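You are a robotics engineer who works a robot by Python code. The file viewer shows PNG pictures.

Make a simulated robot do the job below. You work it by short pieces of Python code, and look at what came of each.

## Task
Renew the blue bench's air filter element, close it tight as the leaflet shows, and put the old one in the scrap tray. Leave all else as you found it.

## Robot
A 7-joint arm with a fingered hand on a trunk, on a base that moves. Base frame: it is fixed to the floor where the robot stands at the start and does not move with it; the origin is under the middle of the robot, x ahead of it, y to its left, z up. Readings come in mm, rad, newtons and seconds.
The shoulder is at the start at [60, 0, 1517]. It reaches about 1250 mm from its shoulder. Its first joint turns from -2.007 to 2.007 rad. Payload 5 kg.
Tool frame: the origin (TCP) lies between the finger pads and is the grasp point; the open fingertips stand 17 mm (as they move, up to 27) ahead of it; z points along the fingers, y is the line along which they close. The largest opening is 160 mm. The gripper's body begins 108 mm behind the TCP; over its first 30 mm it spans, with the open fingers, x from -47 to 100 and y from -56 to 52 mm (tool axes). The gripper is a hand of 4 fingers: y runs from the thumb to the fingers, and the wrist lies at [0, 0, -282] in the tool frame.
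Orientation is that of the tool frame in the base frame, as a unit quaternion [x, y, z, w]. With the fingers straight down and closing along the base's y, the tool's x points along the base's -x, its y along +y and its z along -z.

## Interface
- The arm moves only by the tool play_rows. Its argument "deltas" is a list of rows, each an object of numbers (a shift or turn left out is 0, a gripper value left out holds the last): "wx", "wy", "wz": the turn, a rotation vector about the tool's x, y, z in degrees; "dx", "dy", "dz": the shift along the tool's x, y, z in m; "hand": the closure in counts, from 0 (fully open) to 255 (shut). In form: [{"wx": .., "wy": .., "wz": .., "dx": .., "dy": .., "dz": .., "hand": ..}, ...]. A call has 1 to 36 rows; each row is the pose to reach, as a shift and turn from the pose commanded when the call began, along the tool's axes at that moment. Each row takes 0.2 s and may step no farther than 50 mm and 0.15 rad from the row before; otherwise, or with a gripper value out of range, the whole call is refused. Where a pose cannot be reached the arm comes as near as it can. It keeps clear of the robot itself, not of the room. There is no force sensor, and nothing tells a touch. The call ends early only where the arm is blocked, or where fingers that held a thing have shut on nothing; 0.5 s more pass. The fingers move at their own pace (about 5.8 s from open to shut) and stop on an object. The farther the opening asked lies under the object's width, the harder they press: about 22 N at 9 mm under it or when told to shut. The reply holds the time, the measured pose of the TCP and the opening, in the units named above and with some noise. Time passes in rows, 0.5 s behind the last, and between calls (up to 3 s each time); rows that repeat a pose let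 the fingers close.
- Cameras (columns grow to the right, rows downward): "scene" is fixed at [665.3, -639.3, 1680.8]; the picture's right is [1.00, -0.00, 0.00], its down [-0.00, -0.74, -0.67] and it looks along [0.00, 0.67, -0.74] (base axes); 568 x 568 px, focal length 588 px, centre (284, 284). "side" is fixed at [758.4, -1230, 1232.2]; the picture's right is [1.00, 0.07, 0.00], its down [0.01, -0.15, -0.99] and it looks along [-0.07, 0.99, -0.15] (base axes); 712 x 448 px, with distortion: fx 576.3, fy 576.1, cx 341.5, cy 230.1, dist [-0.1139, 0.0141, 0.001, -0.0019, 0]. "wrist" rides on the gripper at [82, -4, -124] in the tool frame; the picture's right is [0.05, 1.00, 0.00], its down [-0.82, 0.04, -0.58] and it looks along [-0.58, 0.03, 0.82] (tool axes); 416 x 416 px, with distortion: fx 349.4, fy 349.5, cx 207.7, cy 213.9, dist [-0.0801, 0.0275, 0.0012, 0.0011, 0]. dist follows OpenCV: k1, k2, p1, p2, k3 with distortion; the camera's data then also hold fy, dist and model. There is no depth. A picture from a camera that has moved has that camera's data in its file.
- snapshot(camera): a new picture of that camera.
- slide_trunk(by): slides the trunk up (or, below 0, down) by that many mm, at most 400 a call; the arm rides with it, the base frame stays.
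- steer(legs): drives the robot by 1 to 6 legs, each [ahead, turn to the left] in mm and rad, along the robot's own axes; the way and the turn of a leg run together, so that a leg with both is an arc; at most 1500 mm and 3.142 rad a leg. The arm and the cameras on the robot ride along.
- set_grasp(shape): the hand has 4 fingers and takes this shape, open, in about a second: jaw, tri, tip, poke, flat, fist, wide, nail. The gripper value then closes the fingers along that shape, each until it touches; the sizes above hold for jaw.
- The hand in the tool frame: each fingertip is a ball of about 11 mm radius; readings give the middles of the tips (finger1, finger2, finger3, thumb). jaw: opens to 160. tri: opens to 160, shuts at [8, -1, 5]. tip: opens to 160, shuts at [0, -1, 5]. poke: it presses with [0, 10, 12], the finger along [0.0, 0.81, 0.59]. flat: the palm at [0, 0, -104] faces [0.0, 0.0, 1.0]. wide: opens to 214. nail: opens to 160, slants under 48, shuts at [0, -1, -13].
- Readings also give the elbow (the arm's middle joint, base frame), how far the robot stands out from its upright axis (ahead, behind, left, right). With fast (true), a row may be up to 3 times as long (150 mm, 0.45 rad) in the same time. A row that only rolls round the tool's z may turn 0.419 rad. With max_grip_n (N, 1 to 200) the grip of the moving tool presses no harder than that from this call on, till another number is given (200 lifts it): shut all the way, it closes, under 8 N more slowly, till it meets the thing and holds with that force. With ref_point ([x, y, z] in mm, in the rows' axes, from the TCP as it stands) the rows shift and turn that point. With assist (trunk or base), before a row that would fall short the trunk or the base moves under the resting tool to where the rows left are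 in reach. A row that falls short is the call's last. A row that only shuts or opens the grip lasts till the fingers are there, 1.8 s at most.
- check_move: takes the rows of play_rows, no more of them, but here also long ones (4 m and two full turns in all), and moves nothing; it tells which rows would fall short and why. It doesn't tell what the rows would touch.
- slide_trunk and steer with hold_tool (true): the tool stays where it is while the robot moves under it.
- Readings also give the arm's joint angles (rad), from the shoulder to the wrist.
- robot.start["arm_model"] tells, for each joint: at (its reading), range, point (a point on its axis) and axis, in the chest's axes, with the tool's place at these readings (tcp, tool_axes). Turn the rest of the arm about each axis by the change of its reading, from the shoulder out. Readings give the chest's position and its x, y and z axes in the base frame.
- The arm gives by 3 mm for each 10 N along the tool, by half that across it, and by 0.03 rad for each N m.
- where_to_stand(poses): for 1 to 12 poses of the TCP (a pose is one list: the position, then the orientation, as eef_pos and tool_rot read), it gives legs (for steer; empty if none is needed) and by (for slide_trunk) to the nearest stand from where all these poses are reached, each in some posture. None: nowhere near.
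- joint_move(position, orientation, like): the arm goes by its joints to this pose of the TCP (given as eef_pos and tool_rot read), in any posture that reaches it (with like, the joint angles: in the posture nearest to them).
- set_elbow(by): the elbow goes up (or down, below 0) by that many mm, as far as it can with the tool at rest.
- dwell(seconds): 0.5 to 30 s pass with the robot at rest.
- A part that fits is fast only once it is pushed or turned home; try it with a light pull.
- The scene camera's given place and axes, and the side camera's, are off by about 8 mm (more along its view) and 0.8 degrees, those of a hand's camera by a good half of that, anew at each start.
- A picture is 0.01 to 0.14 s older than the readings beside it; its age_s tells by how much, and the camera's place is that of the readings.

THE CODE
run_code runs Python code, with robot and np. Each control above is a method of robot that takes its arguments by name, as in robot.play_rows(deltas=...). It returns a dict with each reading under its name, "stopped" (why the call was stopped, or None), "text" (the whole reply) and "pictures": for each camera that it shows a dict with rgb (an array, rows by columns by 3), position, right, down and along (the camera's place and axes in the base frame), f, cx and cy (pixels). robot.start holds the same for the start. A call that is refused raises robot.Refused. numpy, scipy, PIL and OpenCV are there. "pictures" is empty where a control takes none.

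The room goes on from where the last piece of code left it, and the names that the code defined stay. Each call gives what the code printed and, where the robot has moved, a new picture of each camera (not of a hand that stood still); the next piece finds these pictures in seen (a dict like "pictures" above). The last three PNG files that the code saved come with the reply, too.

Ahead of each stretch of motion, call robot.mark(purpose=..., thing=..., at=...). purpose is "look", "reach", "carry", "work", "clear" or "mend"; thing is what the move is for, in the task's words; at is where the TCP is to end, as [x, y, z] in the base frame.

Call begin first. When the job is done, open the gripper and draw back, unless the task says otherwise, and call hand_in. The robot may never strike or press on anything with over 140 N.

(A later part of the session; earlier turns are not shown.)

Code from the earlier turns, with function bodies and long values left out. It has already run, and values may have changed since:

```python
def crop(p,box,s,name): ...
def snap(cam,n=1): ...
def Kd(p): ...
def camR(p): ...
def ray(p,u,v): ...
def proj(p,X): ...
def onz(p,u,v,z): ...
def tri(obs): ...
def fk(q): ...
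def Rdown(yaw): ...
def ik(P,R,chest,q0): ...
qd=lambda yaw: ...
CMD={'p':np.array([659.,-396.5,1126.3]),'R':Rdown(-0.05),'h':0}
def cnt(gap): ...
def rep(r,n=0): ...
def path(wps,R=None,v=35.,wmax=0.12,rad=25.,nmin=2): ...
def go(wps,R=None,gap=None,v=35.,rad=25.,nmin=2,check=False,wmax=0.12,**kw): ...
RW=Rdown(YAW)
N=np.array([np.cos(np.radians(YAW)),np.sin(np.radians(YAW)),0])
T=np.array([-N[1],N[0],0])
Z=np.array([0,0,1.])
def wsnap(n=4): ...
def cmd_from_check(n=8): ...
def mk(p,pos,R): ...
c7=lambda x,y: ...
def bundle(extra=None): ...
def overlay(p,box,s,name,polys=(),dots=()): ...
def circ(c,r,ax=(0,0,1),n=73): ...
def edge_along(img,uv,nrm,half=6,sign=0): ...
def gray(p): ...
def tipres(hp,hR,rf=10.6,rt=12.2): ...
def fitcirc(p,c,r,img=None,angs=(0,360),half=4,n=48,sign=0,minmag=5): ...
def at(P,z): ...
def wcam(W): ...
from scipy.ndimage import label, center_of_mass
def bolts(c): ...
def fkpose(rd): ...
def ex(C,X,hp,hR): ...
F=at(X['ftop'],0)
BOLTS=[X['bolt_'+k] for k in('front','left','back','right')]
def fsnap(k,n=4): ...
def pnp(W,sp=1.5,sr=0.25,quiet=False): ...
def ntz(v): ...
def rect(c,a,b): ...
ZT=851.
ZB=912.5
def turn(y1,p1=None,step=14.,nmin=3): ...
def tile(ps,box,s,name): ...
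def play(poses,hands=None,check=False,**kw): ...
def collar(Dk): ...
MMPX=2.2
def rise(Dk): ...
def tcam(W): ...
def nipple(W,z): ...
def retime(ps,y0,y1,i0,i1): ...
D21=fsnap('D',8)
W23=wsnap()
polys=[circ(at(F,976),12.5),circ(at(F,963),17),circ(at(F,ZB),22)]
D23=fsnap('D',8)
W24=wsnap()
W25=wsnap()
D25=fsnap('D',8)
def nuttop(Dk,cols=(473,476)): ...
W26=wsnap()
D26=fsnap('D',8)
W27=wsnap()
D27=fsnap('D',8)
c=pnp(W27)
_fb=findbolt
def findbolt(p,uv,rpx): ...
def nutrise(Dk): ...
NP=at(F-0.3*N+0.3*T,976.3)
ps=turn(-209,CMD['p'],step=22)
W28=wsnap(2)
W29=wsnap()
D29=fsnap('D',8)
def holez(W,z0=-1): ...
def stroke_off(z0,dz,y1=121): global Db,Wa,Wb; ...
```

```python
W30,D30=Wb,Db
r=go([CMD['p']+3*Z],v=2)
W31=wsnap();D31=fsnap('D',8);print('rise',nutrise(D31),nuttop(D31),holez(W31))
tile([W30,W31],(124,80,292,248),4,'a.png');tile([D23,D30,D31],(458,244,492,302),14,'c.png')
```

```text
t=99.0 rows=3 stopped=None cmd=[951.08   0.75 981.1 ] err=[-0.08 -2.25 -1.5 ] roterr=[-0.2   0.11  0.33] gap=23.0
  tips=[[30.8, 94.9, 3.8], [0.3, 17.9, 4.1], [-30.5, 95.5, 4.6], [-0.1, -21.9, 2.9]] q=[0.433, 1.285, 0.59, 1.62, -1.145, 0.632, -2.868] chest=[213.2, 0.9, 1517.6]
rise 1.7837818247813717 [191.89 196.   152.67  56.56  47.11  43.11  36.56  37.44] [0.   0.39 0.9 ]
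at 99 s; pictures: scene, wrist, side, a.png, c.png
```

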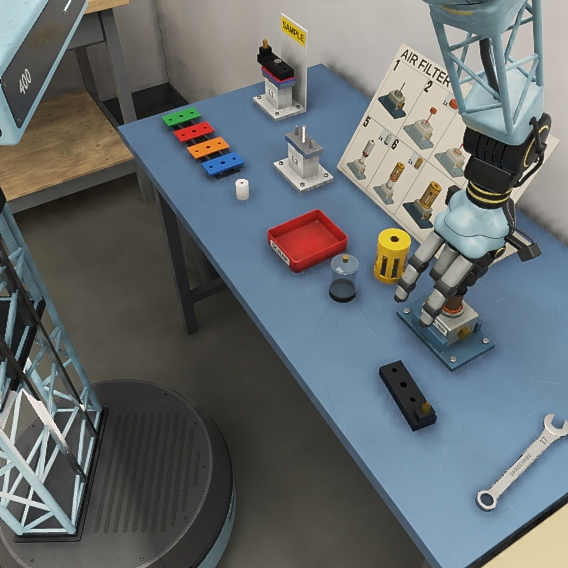

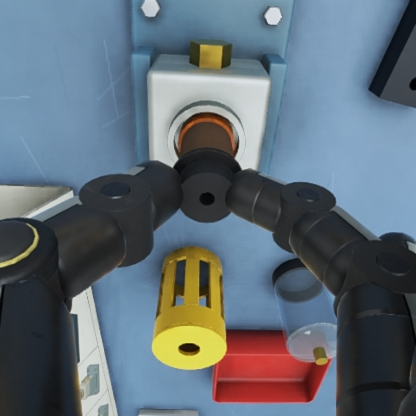

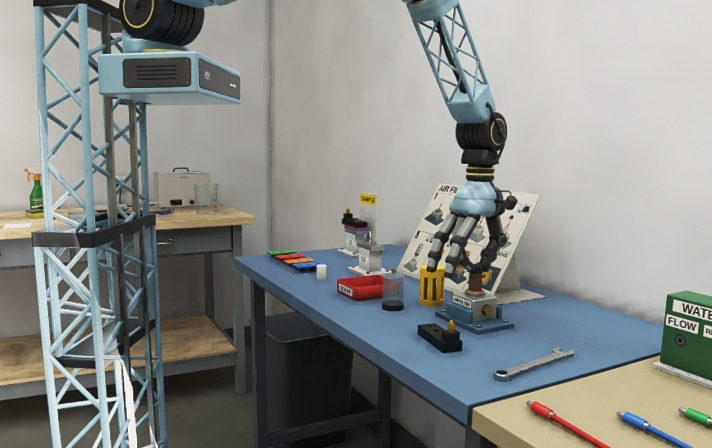

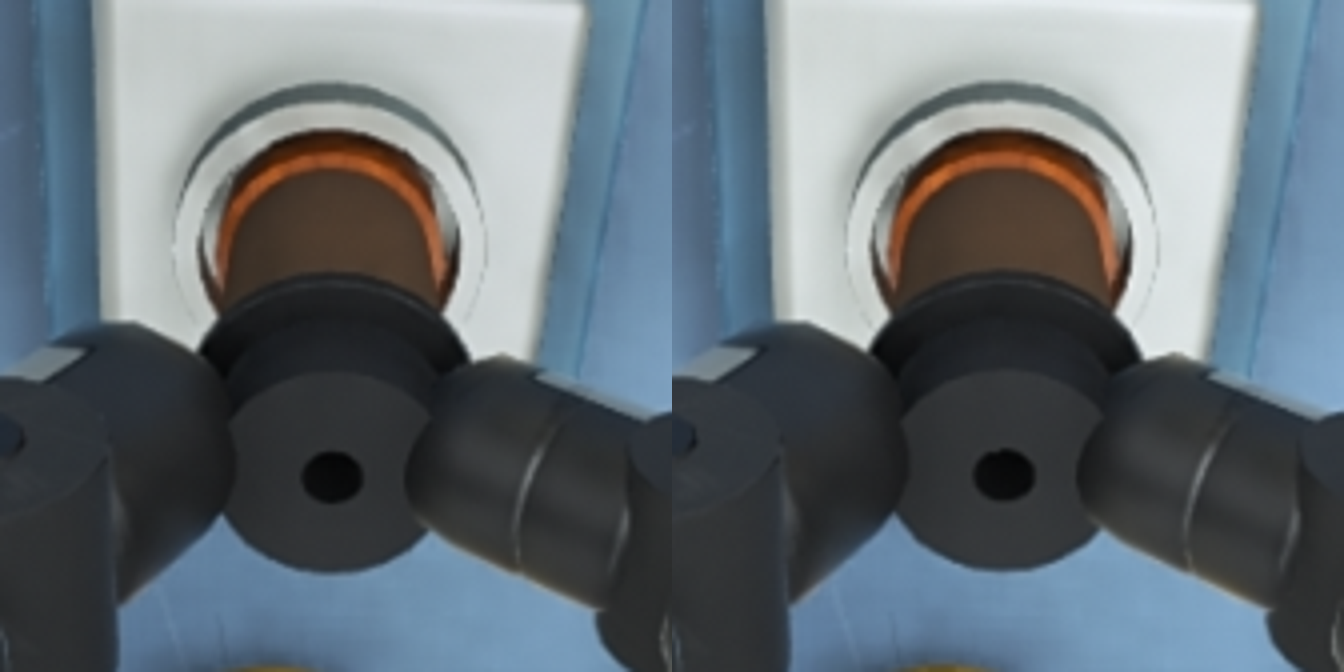

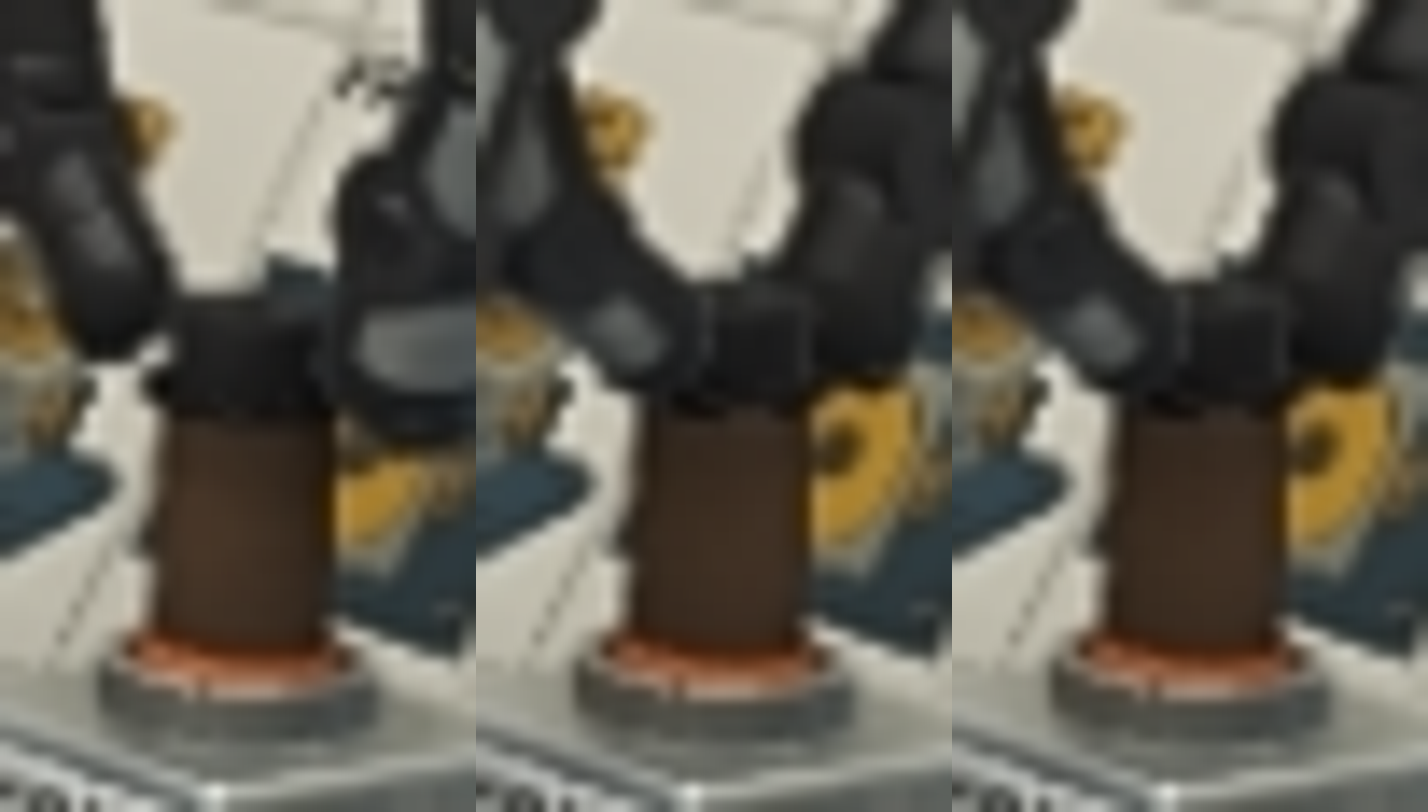

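```python
def stroke_off(z0,dz,y1=121):
    global Wa,Wb,Db
    P=at(NP,z0)
    r=play([(P,CMD['R'])]*2,[255,cnt(40)]); assert r['finger_gap']>33
    r=play(turn(-209,P,step=22))
    r=play([(P,CMD['R'])],[255],max_grip_n=22)
    Wa=wsnap(2)
    ps=turn(y1,P,step=18);n=len(ps);ps=[(at(P,z0+dz*((i+1)/n)**1.5),R) for i,(p,R) in enumerate(ps)]
    r=play(ps)
    Wb=wsnap();Db=fsnap('D',8);print('rise',nutrise(Db),nuttop(Db),holez(Wa),holez(Wb))
    tile([Wa,Wb],(124,80,292,248),4,'a.png');tile([D23,D31,Db],(458,244,492,302),14,'c.png')
stroke_off(979,3.0,31)
```

```text
t=100.9 rows=2 stopped=None cmd=[951.08   0.75 979.  ] err=[-0.58  0.45 -0.4 ] roterr=[-0.16 -0.04 -0.08] gap=40.4
  tips=[[30.2, 120.3, -10.8], [0.2, 31.2, 5.7], [-29.4, 122.1, -12.6], [-0.3, -32.8, 3.6]] q=[0.431, 1.285, 0.59, 1.62, -1.145, 0.627, -2.861] chest=[212.7, 1.2, 1517.7]
t=104.6 rows=16 stopped=None cmd=[951.08   0.75 979.  ] err=[-1.28 -0.15 -0.6 ] roterr=[ 0.19 -0.17 -0.32] gap=40.5
  tips=[[30.0, 124.8, -15.1], [0.2, 31.2, 5.7], [-30.4, 125.6, -15.3], [-0.3, -32.8, 3.6]] q=[-0.293, 1.218, -0.407, 1.623, 0.902, 0.497, 1.393] chest=[212.9, 1.1, 1517.7]
t=106.1 rows=1 stopped=None cmd=[951.08   0.75 979.  ] err=[-1.58 -0.25 -0.3 ] roterr=[ 0.08 -0.14  0.04] gap=24.1
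  tips=[[30.5, 118.3, -9.2], [-0.8, 22.4, 5.5], [-30.1, 118.8, -8.8], [-0.6, -24.1, 4.6]] q=[-0.293, 1.218, -0.408, 1.623, 0.899, 0.497, 1.391] chest=[212.7, 1.4, 1517.7]
t=109.6 rows=15 stopped=None cmd=[951.08   0.75 982.  ] err=[-1.28 -0.55 -1.6 ] roterr=[0.41 0.23 0.32] gap=20.8
  tips=[[30.6, 103.2, 1.1], [-0.2, 20.1, 5.5], [-29.6, 102.2, 0.8], [-0.4, -21.9, 4.6]] q=[0.262, 1.199, 0.344, 1.621, -0.763, 0.464, -1.536] chest=[212.7, 1.0, 1517.8]
rise 4.130414714027293 [168.44 136.67  85.33  48.78  45.89  36.11  32.33  31.11] [0.   0.06 0.21] [ 0.    0.14 -1.54]
at 110 s; pictures: scene, wrist, side, a.png, c.png
```

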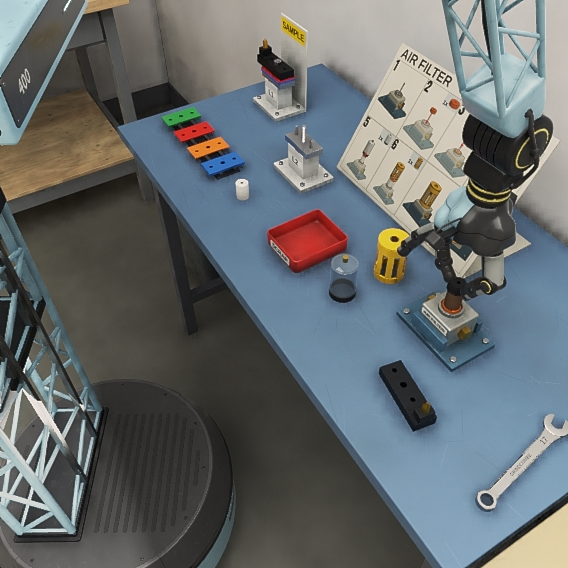

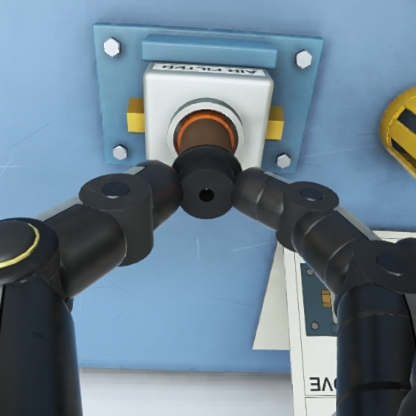

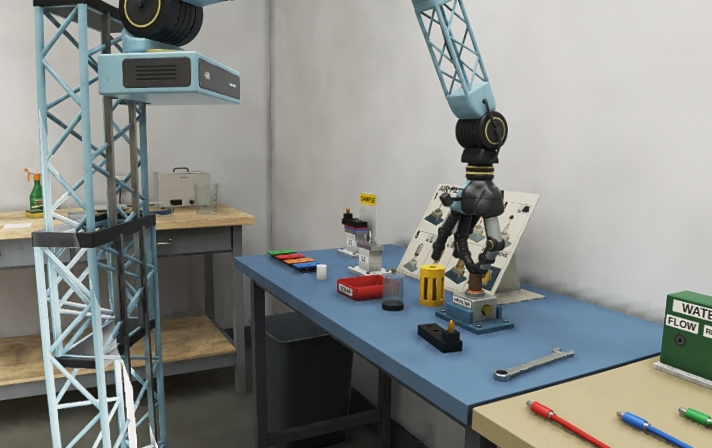

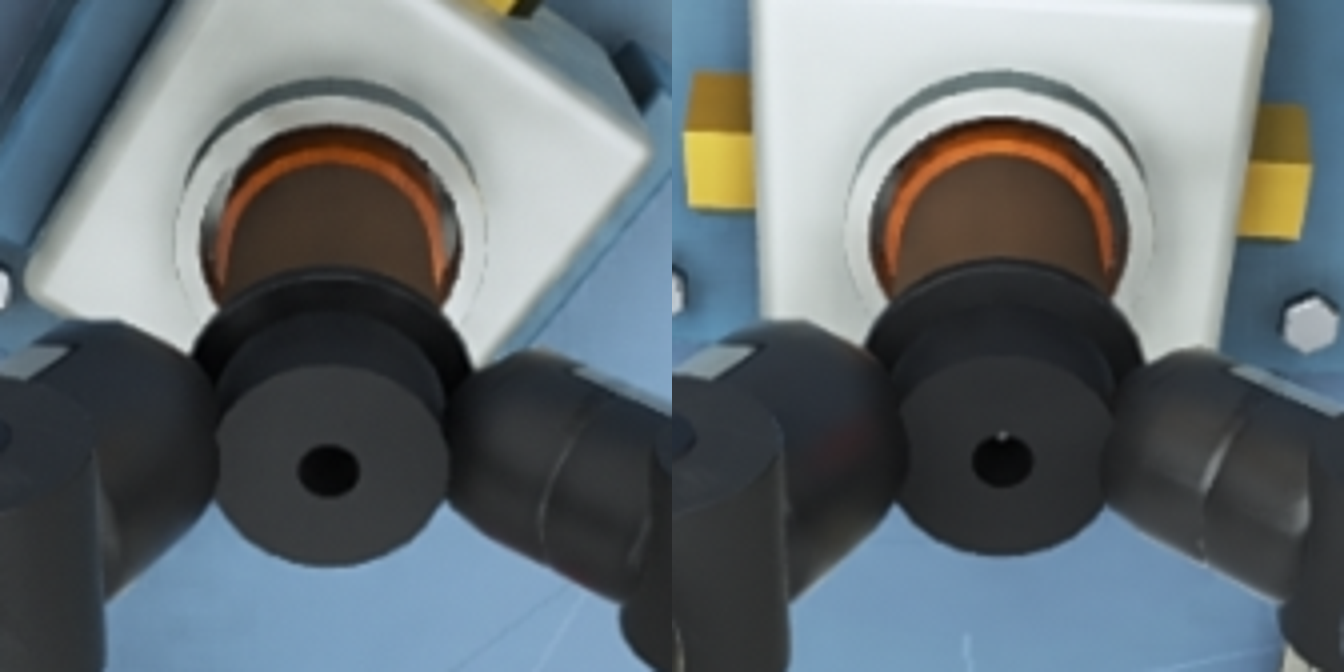

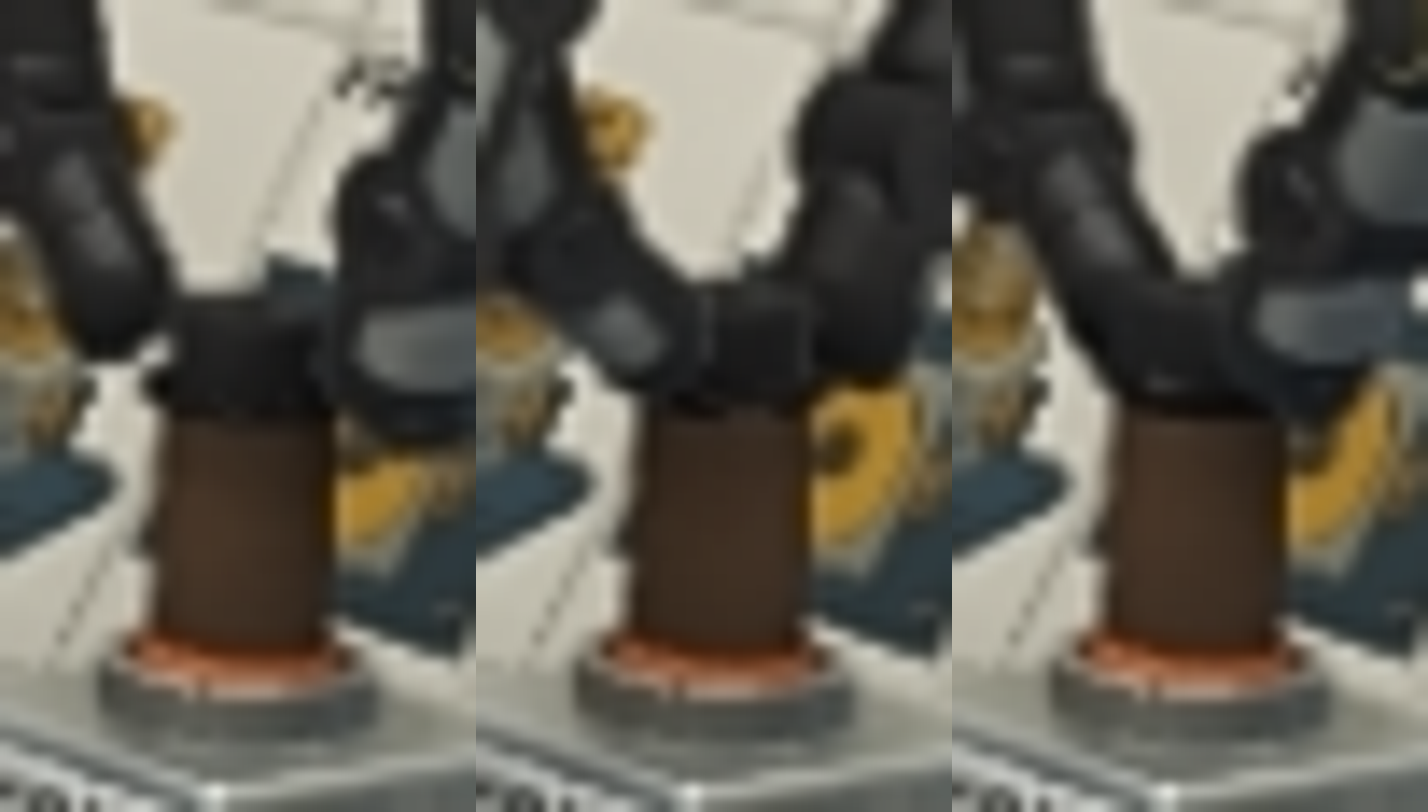

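```python
W32,D32=Wb,Db
def holeuv(W):
    g=gray(W);sub=g[183:215,195:220];m=sub<(sub.min()+0.5*(np.median(sub)-sub.min()));L,n=label(m);k=np.bincount(L[L>0]).argmax();cy,cx=center_of_mass(L==k);return 195+cx+.5,183+cy+.5
def nutz(W,quiet=True):
    c=pnp(W,sp=3,quiet=quiet);o,d=ray(c,*holeuv(W));s=np.dot(F-o,N)/np.dot(d,N);P=o+s*d
    cc,rr,e,_=fitcirc(c,P,3.25,half=2.5);o,d=ray(c,*proj(c,cc));s=np.dot(F-o,N)/np.dot(d,N);return ntz(o+s*d-F)
for W in (W23,W24,W25,W32): print(nutz(W,False))
dz=nutz(W32)[2]-nutz(W23)[2];print('rise',dz,'thread would give',990/360)
if dz<3.3:
    r=play(turn(121,at(NP,982.6),step=18))
    W33=wsnap();D33=fsnap('D',8);print('rise',nutrise(D33),nuttop(D33),holez(W33))
    tile([W32,W33],(124,80,292,248),4,'a.png');tile([D23,D31,D33],(458,244,492,302),14,'c.png')
```

```text
pnp ['bolt_front', 'bolt_left', 'bolt_back', 'bolt_right'] err(N,T,Z) [0.52 0.83 0.18] rot [ 0.07 -0.11  0.28] res 0.14095766482412841
[  0.    0.5 974.9]
pnp ['bolt_front', 'bolt_left', 'bolt_back', 'bolt_right'] err(N,T,Z) [ 0.34  1.05 -0.12] rot [ 0.06 -0.02  0.25] res 0.1223061213366492
[ -0.     0.5  975.24]
pnp ['bolt_front', 'bolt_left', 'bolt_back', 'bolt_right'] err(N,T,Z) [-0.01  0.33 -2.11] rot [ 0.1  -0.01  0.22] res 0.09459303763476613
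[  0.     0.43 975.22]
pnp ['bolt_front', 'bolt_left', 'bolt_back', 'bolt_right'] err(N,T,Z) [-0.11  0.13 -1.47] rot [0.27 0.11 0.24] res 0.12110200434472063
[  0.     0.64 978.27]
rise 3.370740626471502 thread would give 2.75
at 110 s; pictures: none, as the robot has not moved
```

```python
ps=turn(129,at(NP,983),step=18);print(play(ps,check=True)['text'][:100])
r=play(ps)
W33=wsnap();D33=fsnap('D',8);print('rise',nutrise(D33),nuttop(D33),holez(W33))
tile([W32,W33],(124,80,292,248),4,'a.png');tile([D23,D31,D33],(458,244,492,302),14,'c.png')
```

```text
every row is in reach
fingertips at the last pose, as now bent (base frame): [[890.0, -87.0, 982.0],
t=111.9 rows=7 stopped=None cmd=[951.08   0.75 983.  ] err=[-0.78 -0.05 -1.1 ] roterr=[-0.11  0.31  0.07] gap=20.4
  tips=[[29.9, 95.7, 4.0], [-0.2, 20.1, 5.5], [-30.0, 94.7, 3.8], [-0.4, -21.9, 4.6]] q=[0.452, 1.293, 0.62, 1.621, -1.171, 0.654, -2.995] chest=[212.8, 1.3, 1517.7]
rise 2.541713638940387 [196.   191.44 112.78  52.44  48.78  40.44  35.33  37.33] [-0.    0.25 -2.09]
at 112 s; pictures: scene, wrist, side, a.png, c.png
```

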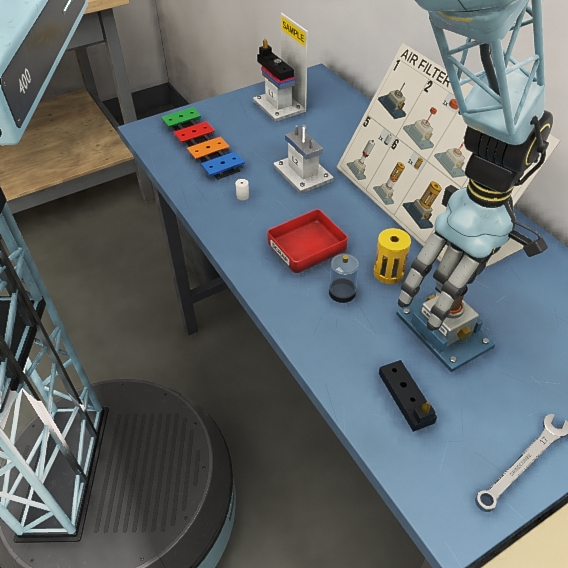

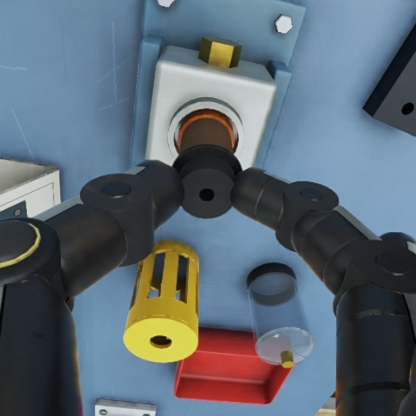

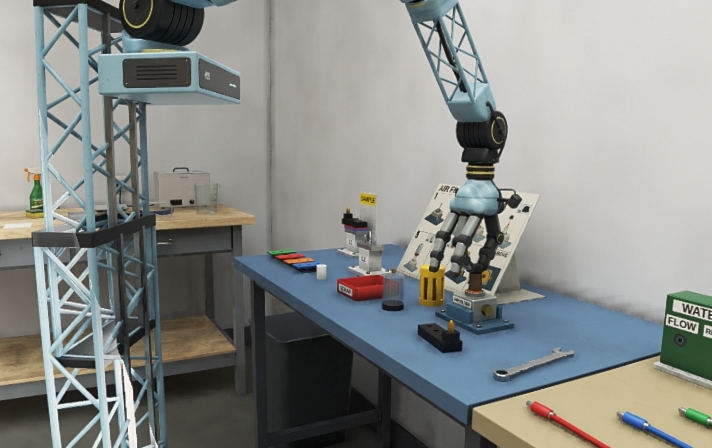

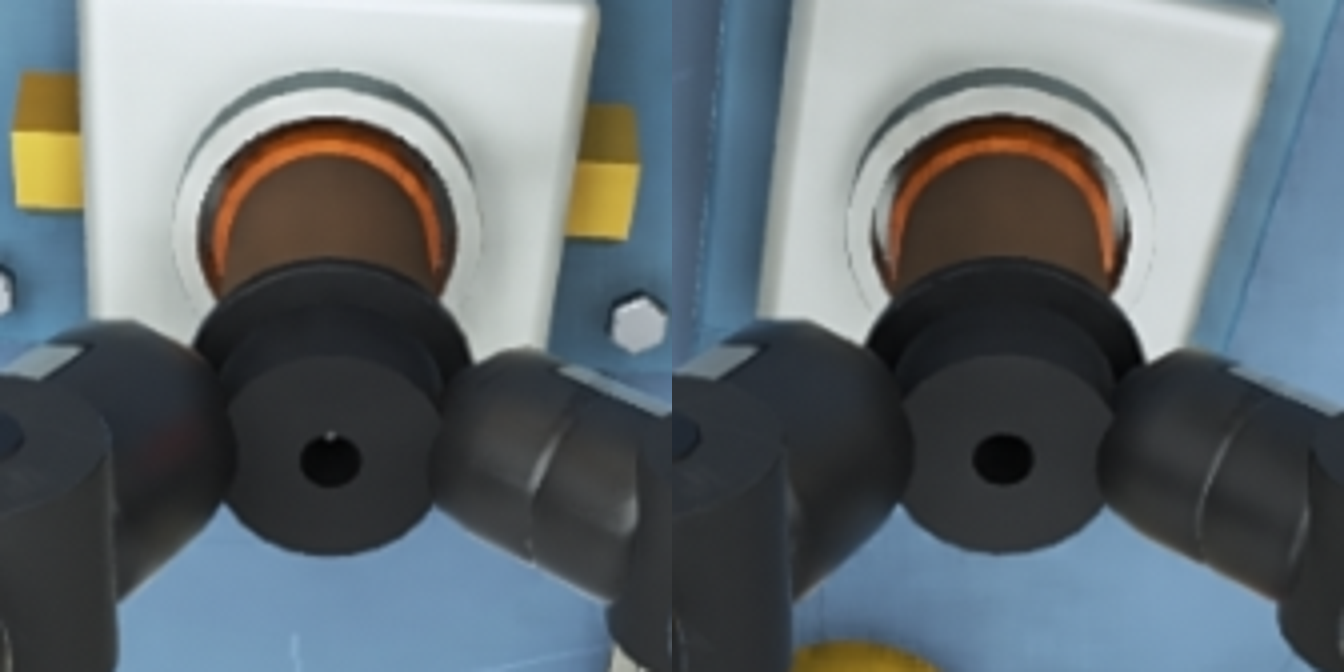

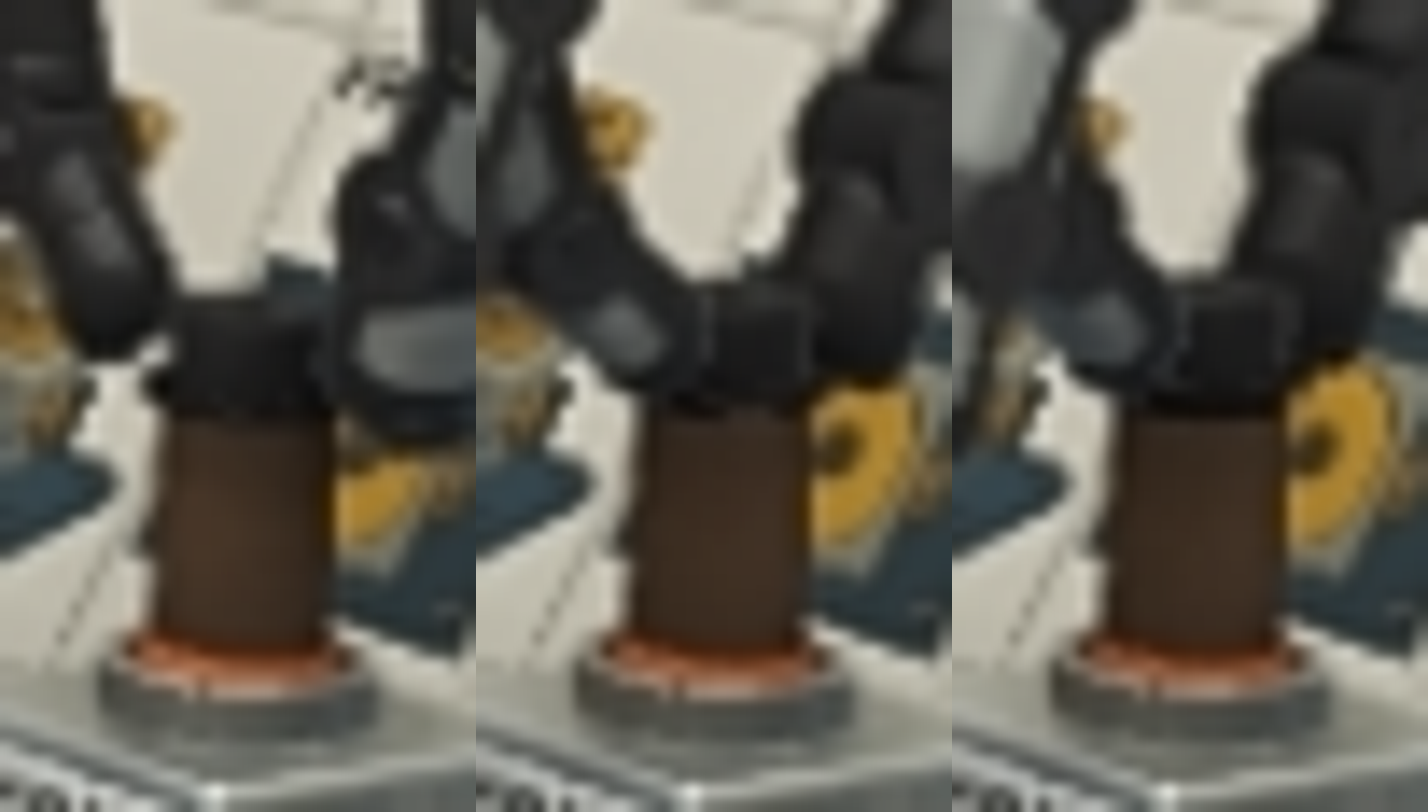

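```python
TURN=1088
stroke_off(979.3,3.2,31);TURN+=240
W34,D34=Wb,Db
dz=nutz(Wb,False)[2]-975.3;print('rise',dz,'thread would give',TURN/360)
if dz<TURN/360+0.8:
    r=play(turn(121,at(NP,983.3),step=18));TURN+=90
    W35=wsnap();D35=fsnap('D',8);print('rise',nutrise(D35),nuttop(D35),holez(W35),TURN)
    tile([W34,W35],(124,80,292,248),4,'a.png');tile([D23,D33,D35],(458,244,492,302),14,'c.png')
```

```text
t=113.8 rows=2 stopped=None cmd=[951.08   0.75 979.3 ] err=[-0.28 -0.65 -0.4 ] roterr=[ 0.05 -0.15 -0.08] gap=40.2
  tips=[[30.2, 124.2, -14.9], [-0.5, 31.1, 6.7], [-29.9, 122.8, -13.2], [-0.7, -33.1, 3.8]] q=[0.45, 1.295, 0.614, 1.621, -1.176, 0.644, -2.988] chest=[212.7, 1.2, 1517.7]
t=117.7 rows=17 stopped=None cmd=[951.08   0.75 979.3 ] err=[-0.88  0.75  0.3 ] roterr=[ 0.03  0.11 -0.18] gap=39.4
  tips=[[30.1, 122.9, -13.5], [0.2, 31.2, 6.6], [-29.8, 125.2, -15.2], [-0.7, -33.1, 3.8]] q=[-0.295, 1.218, -0.408, 1.62, 0.894, 0.504, 1.405] chest=[212.0, 1.6, 1517.8]
t=119.2 rows=1 stopped=None cmd=[951.08   0.75 979.3 ] err=[-0.68  0.45  0.7 ] roterr=[0.03 0.11 0.04] gap=22.8
  tips=[[29.9, 118.4, -9.6], [0.3, 23.3, 5.7], [-30.3, 119.4, -11.5], [0.6, -22.7, 4.2]] q=[-0.297, 1.218, -0.41, 1.62, 0.888, 0.506, 1.403] chest=[211.9, 1.3, 1517.8]
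t=122.7 rows=15 stopped=None cmd=[951.08   0.75 982.5 ] err=[-0.68 -0.95  0.2 ] roterr=[-0.14  0.08  0.1 ] gap=21.1
  tips=[[30.8, 99.7, 3.1], [0.0, 20.9, 5.6], [-29.4, 103.0, 0.9], [-0.1, -21.1, 2.7]] q=[0.253, 1.194, 0.337, 1.623, -0.764, 0.463, -1.524] chest=[212.4, 0.9, 1517.3]
rise 5.597279509653728 [131.    87.56  51.33  36.78  33.78  32.22  30.89  29.22] [ 0.    1.08 -0.91] [ 0.    1.37 -0.67]
pnp ['bolt_front', 'bolt_left', 'bolt_back', 'bolt_right'] err(N,T,Z) [ 0.63 -0.56 -0.2 ] rot [-0.03  0.06  0.08] res 0.08963573870713049
rise 6.91496069169159 thread would give 3.688888888888889
at 123 s; pictures: scene, wrist, side, a.png, c.png
```

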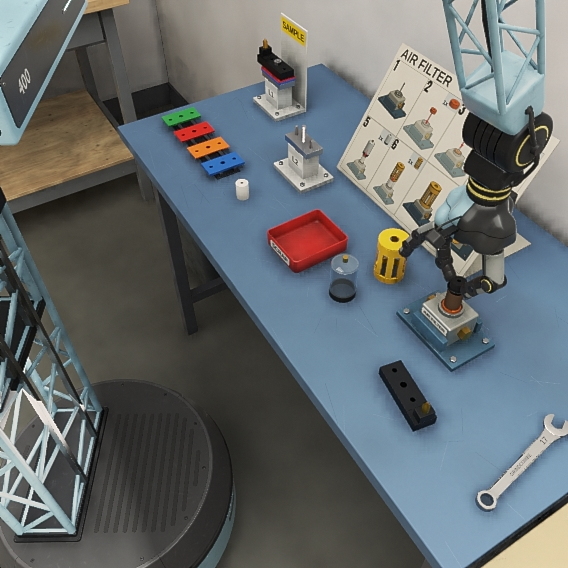

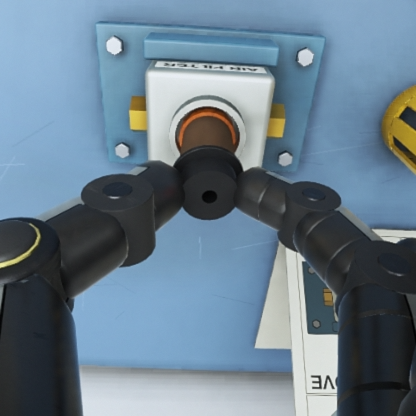

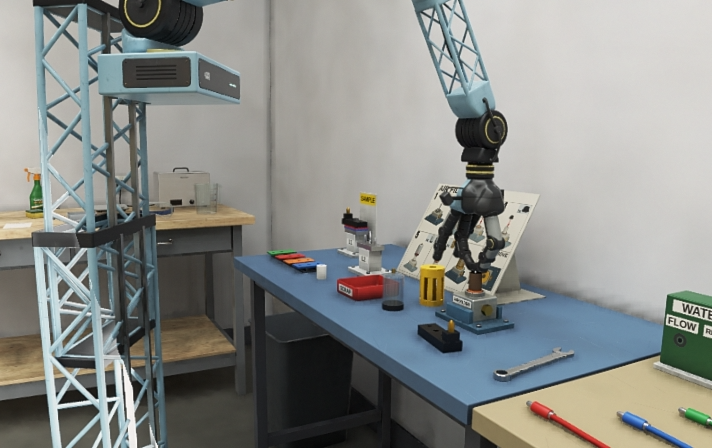

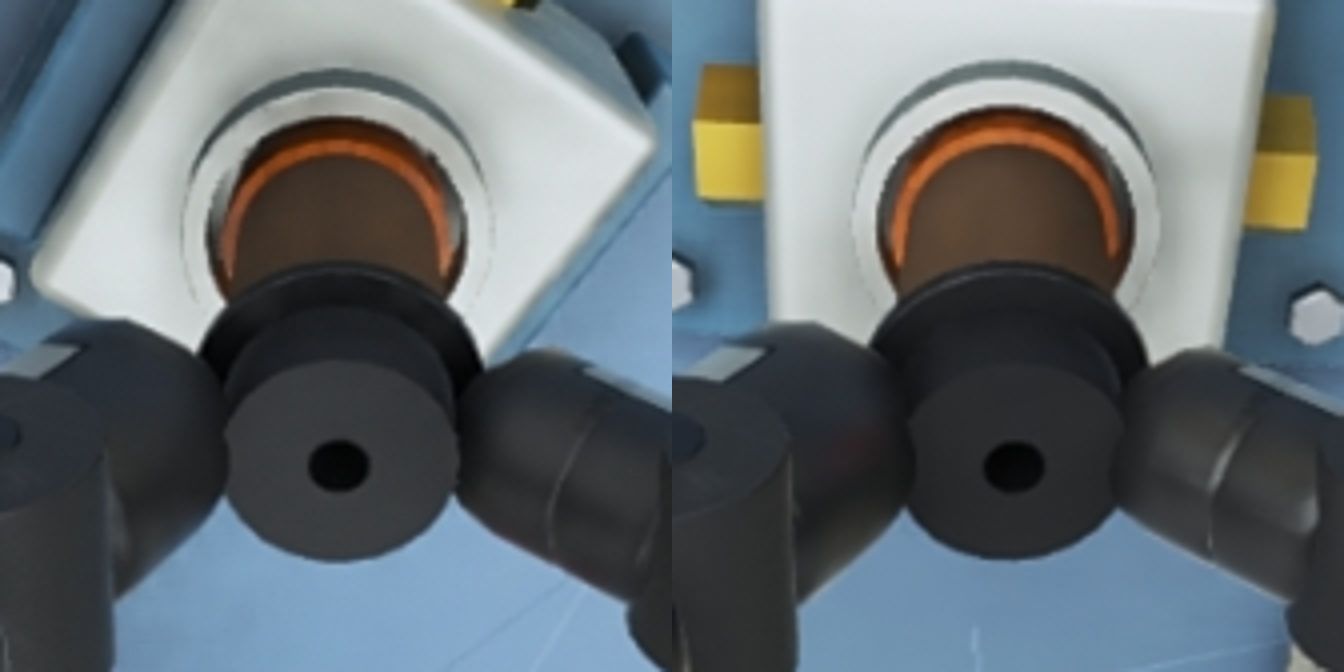

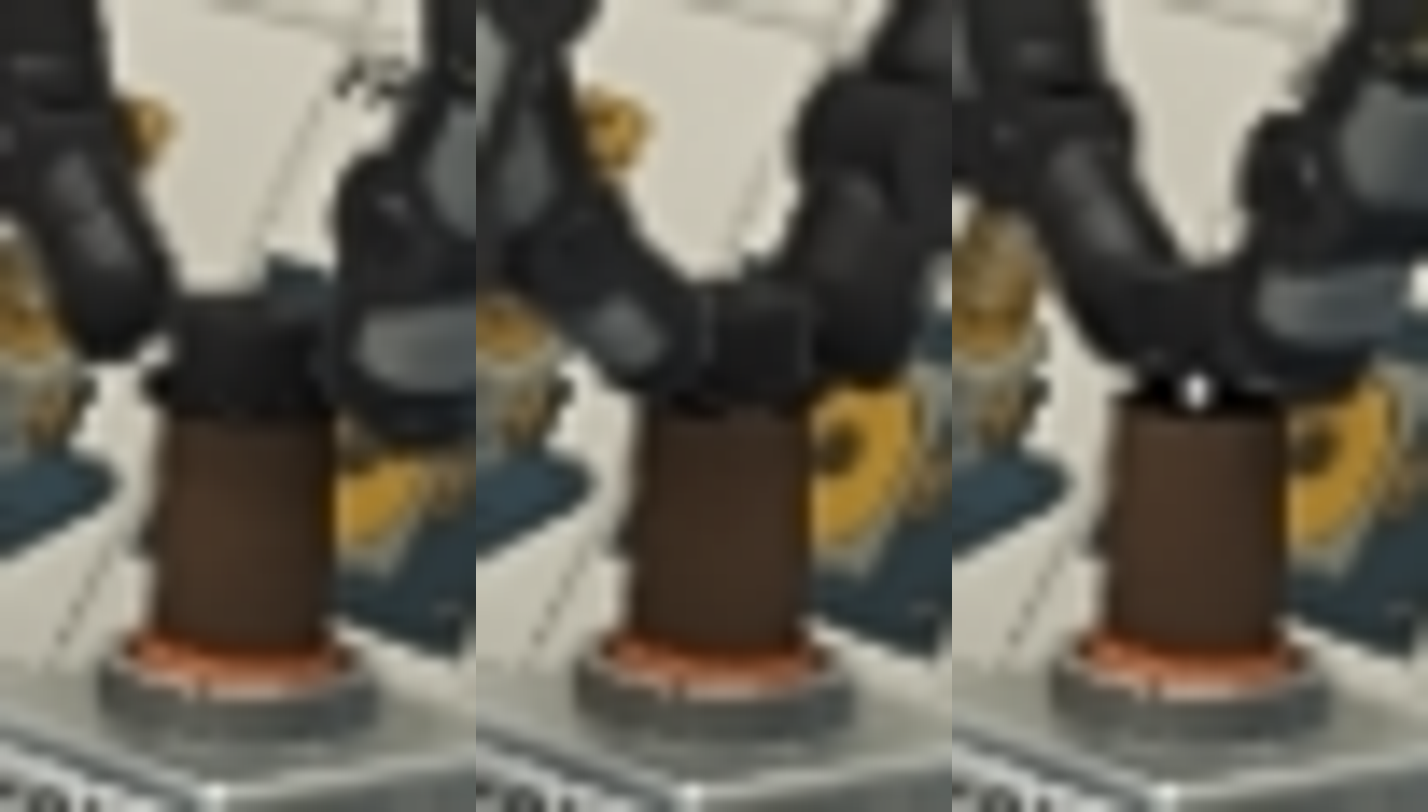

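```python
PN=F-200*N+85*T
robot.mark(purpose="carry",thing="black nut on the filter element",at=at(PN,867.2).tolist())
ps=[(at(NP,z),RW) for z in (985,990,997)]
sv=CMD['p'].copy();CMD['p']=at(NP,997)
ps+=path([at(NP,1022),at(PN,1005),at(PN,872)],RW,v=30,rad=[14,55]);CMD['p']=sv
ps+=[(at(PN,869),RW),(at(PN,867.2),RW)]
print(len(ps),play(ps,check=True)['text'])
r=play(ps)
W36=wsnap();c=wcam(W36);print(holez(W36))
overlay(c,(0,0,416,416),3,'a.png',[circ(at(PN,ZT+15.8),12.2),circ(at(PN,ZT),17)])
D36=fsnap('D',8);overlay(D36,(350,240,500,340),8,'b.png',[circ(at(PN,ZT),17)])
S36=fsnap('S',8);overlay(S36,(410,255,500,345),11,'c.png')
```

```text
21 every row is in reach
fingertips at the last pose, as now bent (base frame): [[659.0, 41.0, 864.0], [725.0, -11.0, 861.0], [709.0, 74.0, 866.0], [747.0, -47.0, 864.0]]
t=127.2 rows=21 stopped=None cmd=[736.28 -29.5  867.2 ] err=[-0.28 -1.1   0.6 ] roterr=[0.08 0.14 0.1 ] gap=21.5
  tips=[[30.1, 94.6, 5.1], [0.0, 20.9, 5.6], [-30.1, 94.6, 3.4], [-0.1, -21.1, 2.7]] q=[-0.087, 1.307, -0.152, 1.997, -0.747, -0.213, -1.325] chest=[213.1, 0.4, 1518.2]
[ 0.    1.57 -0.55]
at 127 s; pictures: scene, wrist, side, a.png, b.png, c.png
```

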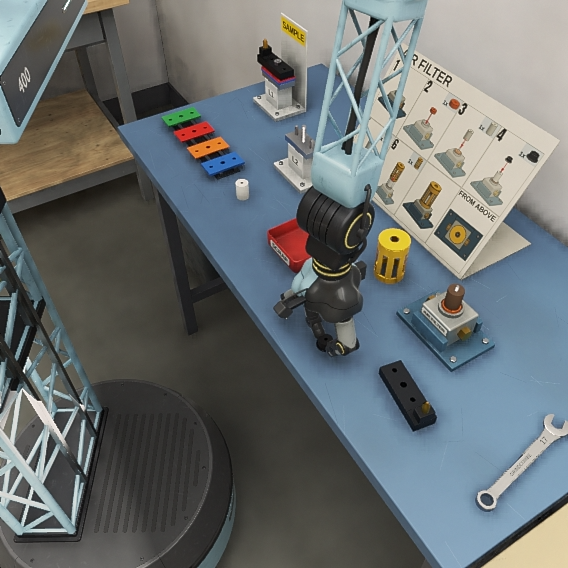

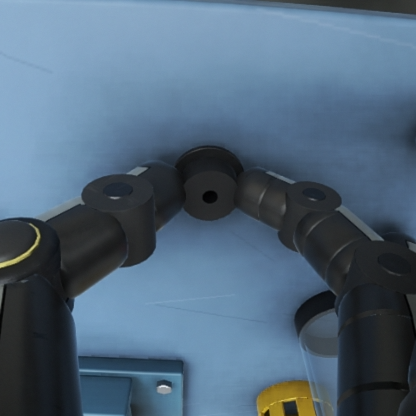

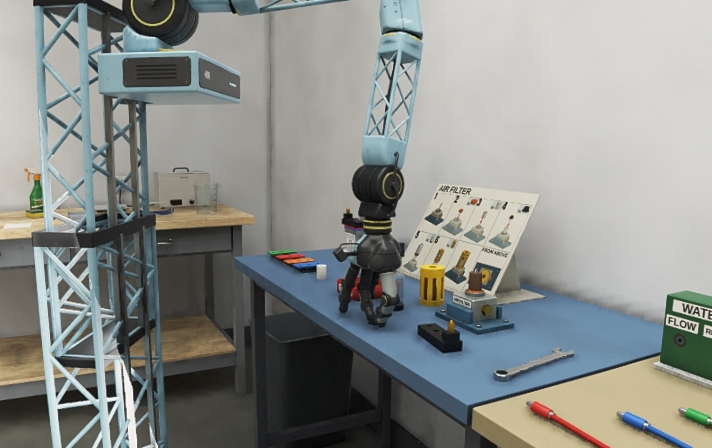

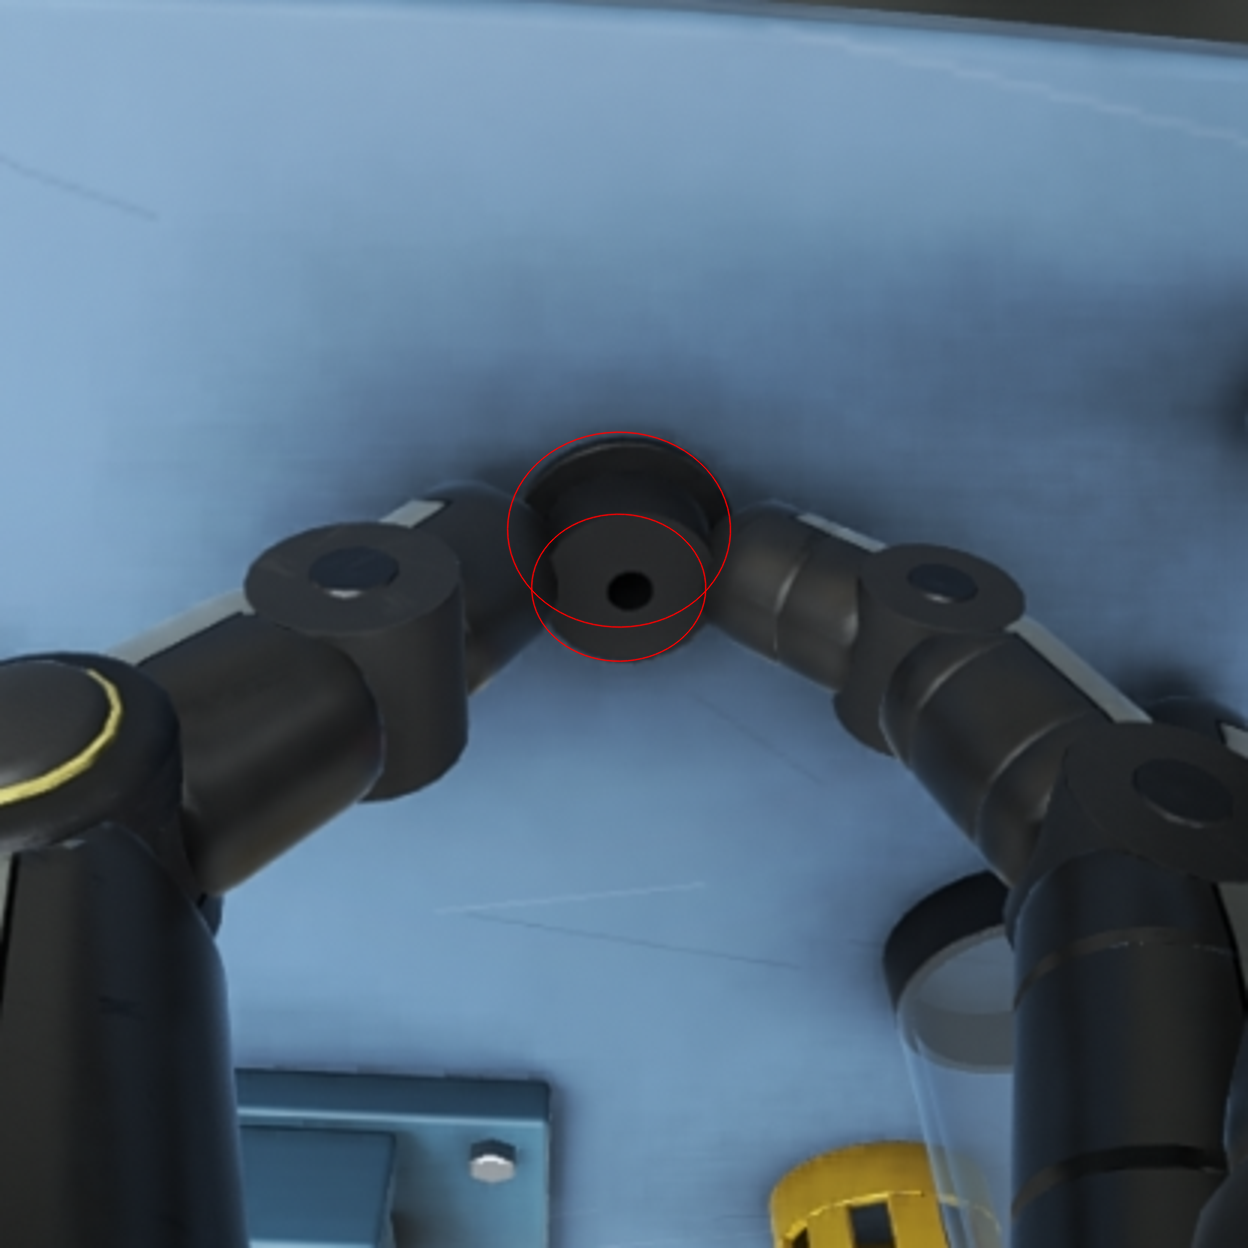

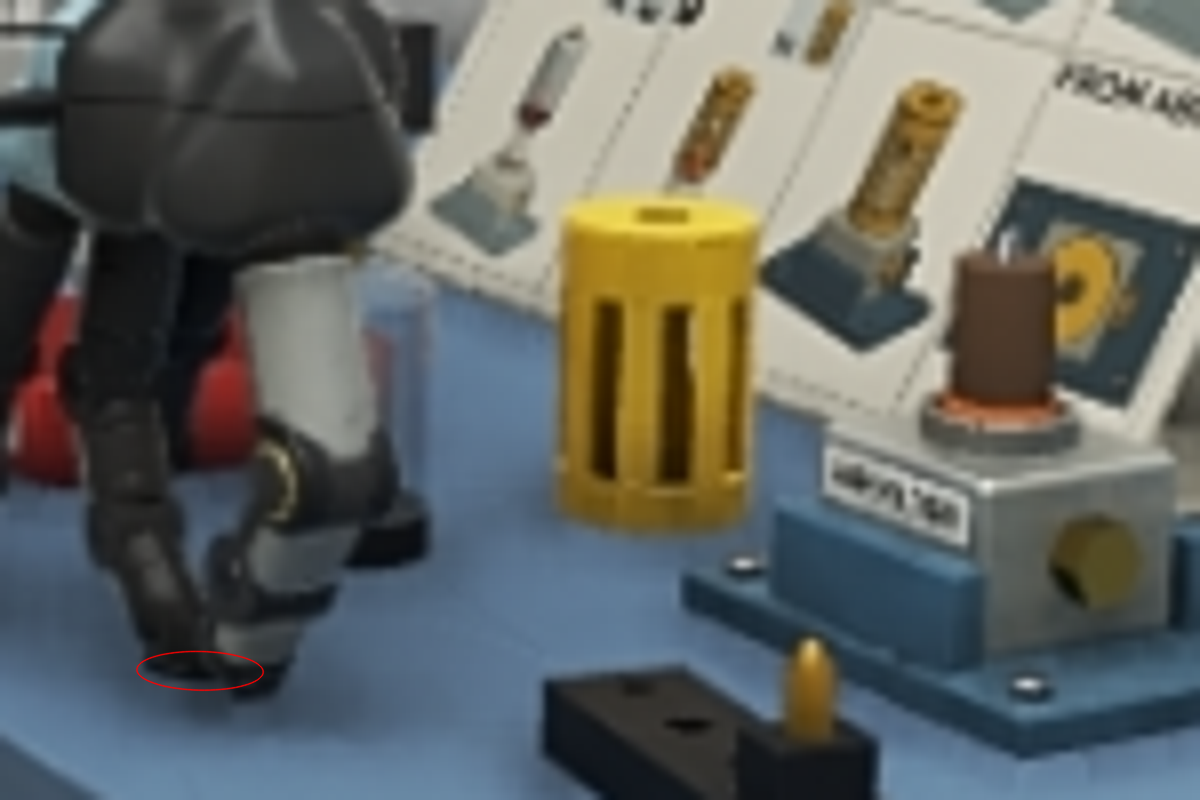

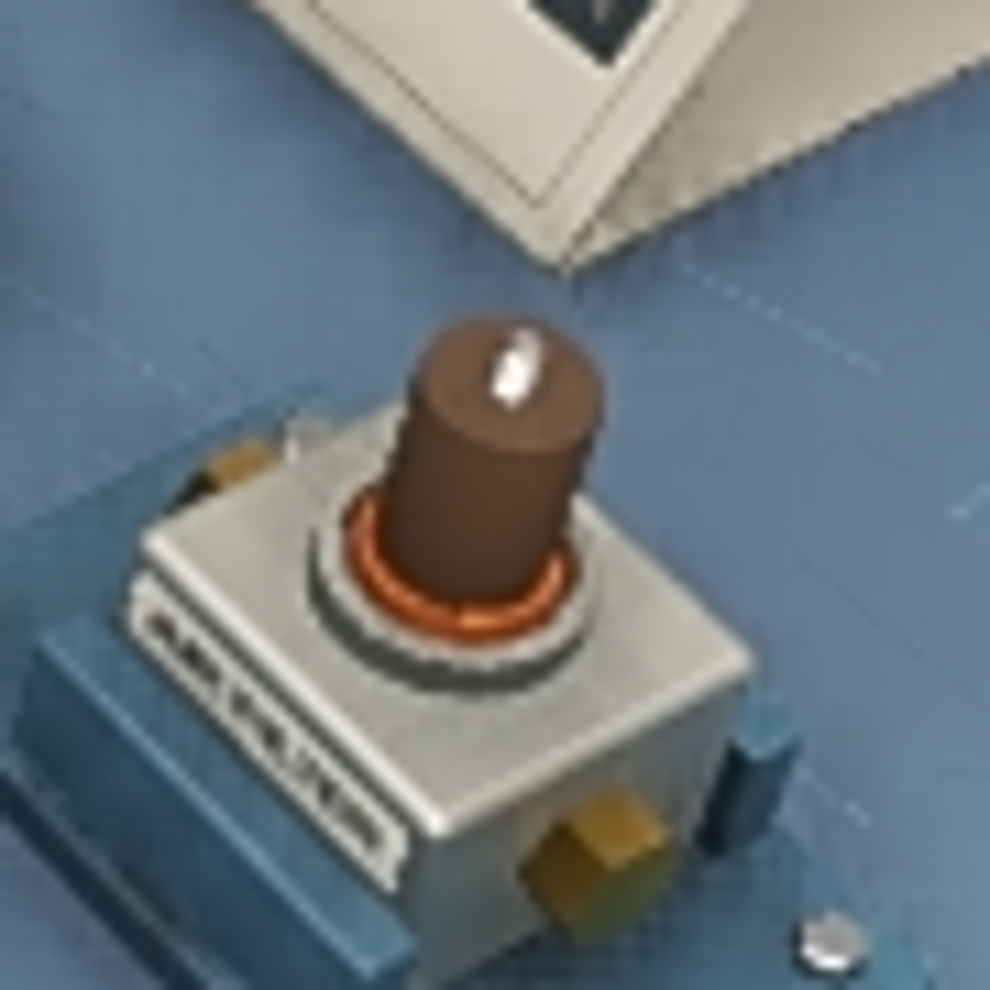

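```python
robot.mark(purpose="clear",thing="black nut on the filter element",at=at(PN,866).tolist())
r=play([(at(PN,866),RW)]*2,[255,cnt(46)])
W37=wsnap();print(holez(W37))
c=wcam(W37);overlay(c,(104,80,312,288),4,'b.png',[circ(at(PN,ZT+14.5),12.2),circ(at(PN,ZT),17)])
assert r['finger_gap']>38
EP=at(F-0.4*N+0.3*T,955)
robot.mark(purpose="reach",thing="old filter element",at=EP.tolist())
r=go([at(PN,1005),at(EP,1012),EP],RW,v=34,rad=[60,25])
W38=wsnap();c38=c=pnp(W38)
overlay(c,(0,0,416,416),3,'a.png',[circ(at(F,961),13.8),circ(at(F,924),13.8),circ(at(F,ZB),22)],BOLTS+[at(F,974)])
```

```text
t=129.0 rows=2 stopped=None cmd=[736.28 -29.5  866.  ] err=[ 0.02 -0.3   1.5 ] roterr=[-0.25  0.05 -0.15] gap=41.4
  tips=[[29.7, 119.4, -10.8], [0.0, 25.7, 4.9], [-30.3, 115.8, -7.0], [-0.2, -33.5, 3.2]] q=[-0.094, 1.309, -0.157, 1.998, -0.74, -0.22, -1.325] chest=[213.1, 0.3, 1518.1]
[-0.   -2.45 -1.09]
t=133.1 rows=16 stopped=None cmd=[950.99   0.7  955.  ] err=[ 1.81 -0.2   1.3 ] roterr=[-0.28  0.16 -0.04] gap=45.8
  tips=[[29.9, 123.3, -14.9], [0.3, 34.3, 6.8], [-30.0, 122.9, -13.2], [0.3, -37.0, 4.2]] q=[0.246, 1.244, 0.33, 1.588, -0.791, 0.452, -1.506] chest=[213.4, 0.4, 1518.1]
pnp ['bolt_front', 'bolt_left'] err(N,T,Z) [ 1.54 -0.69  0.71] rot [-0.03 -0.05  0.  ] res 0.006406967082668303
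at 133 s; pictures: scene, wrist, side, b.png, a.png
```

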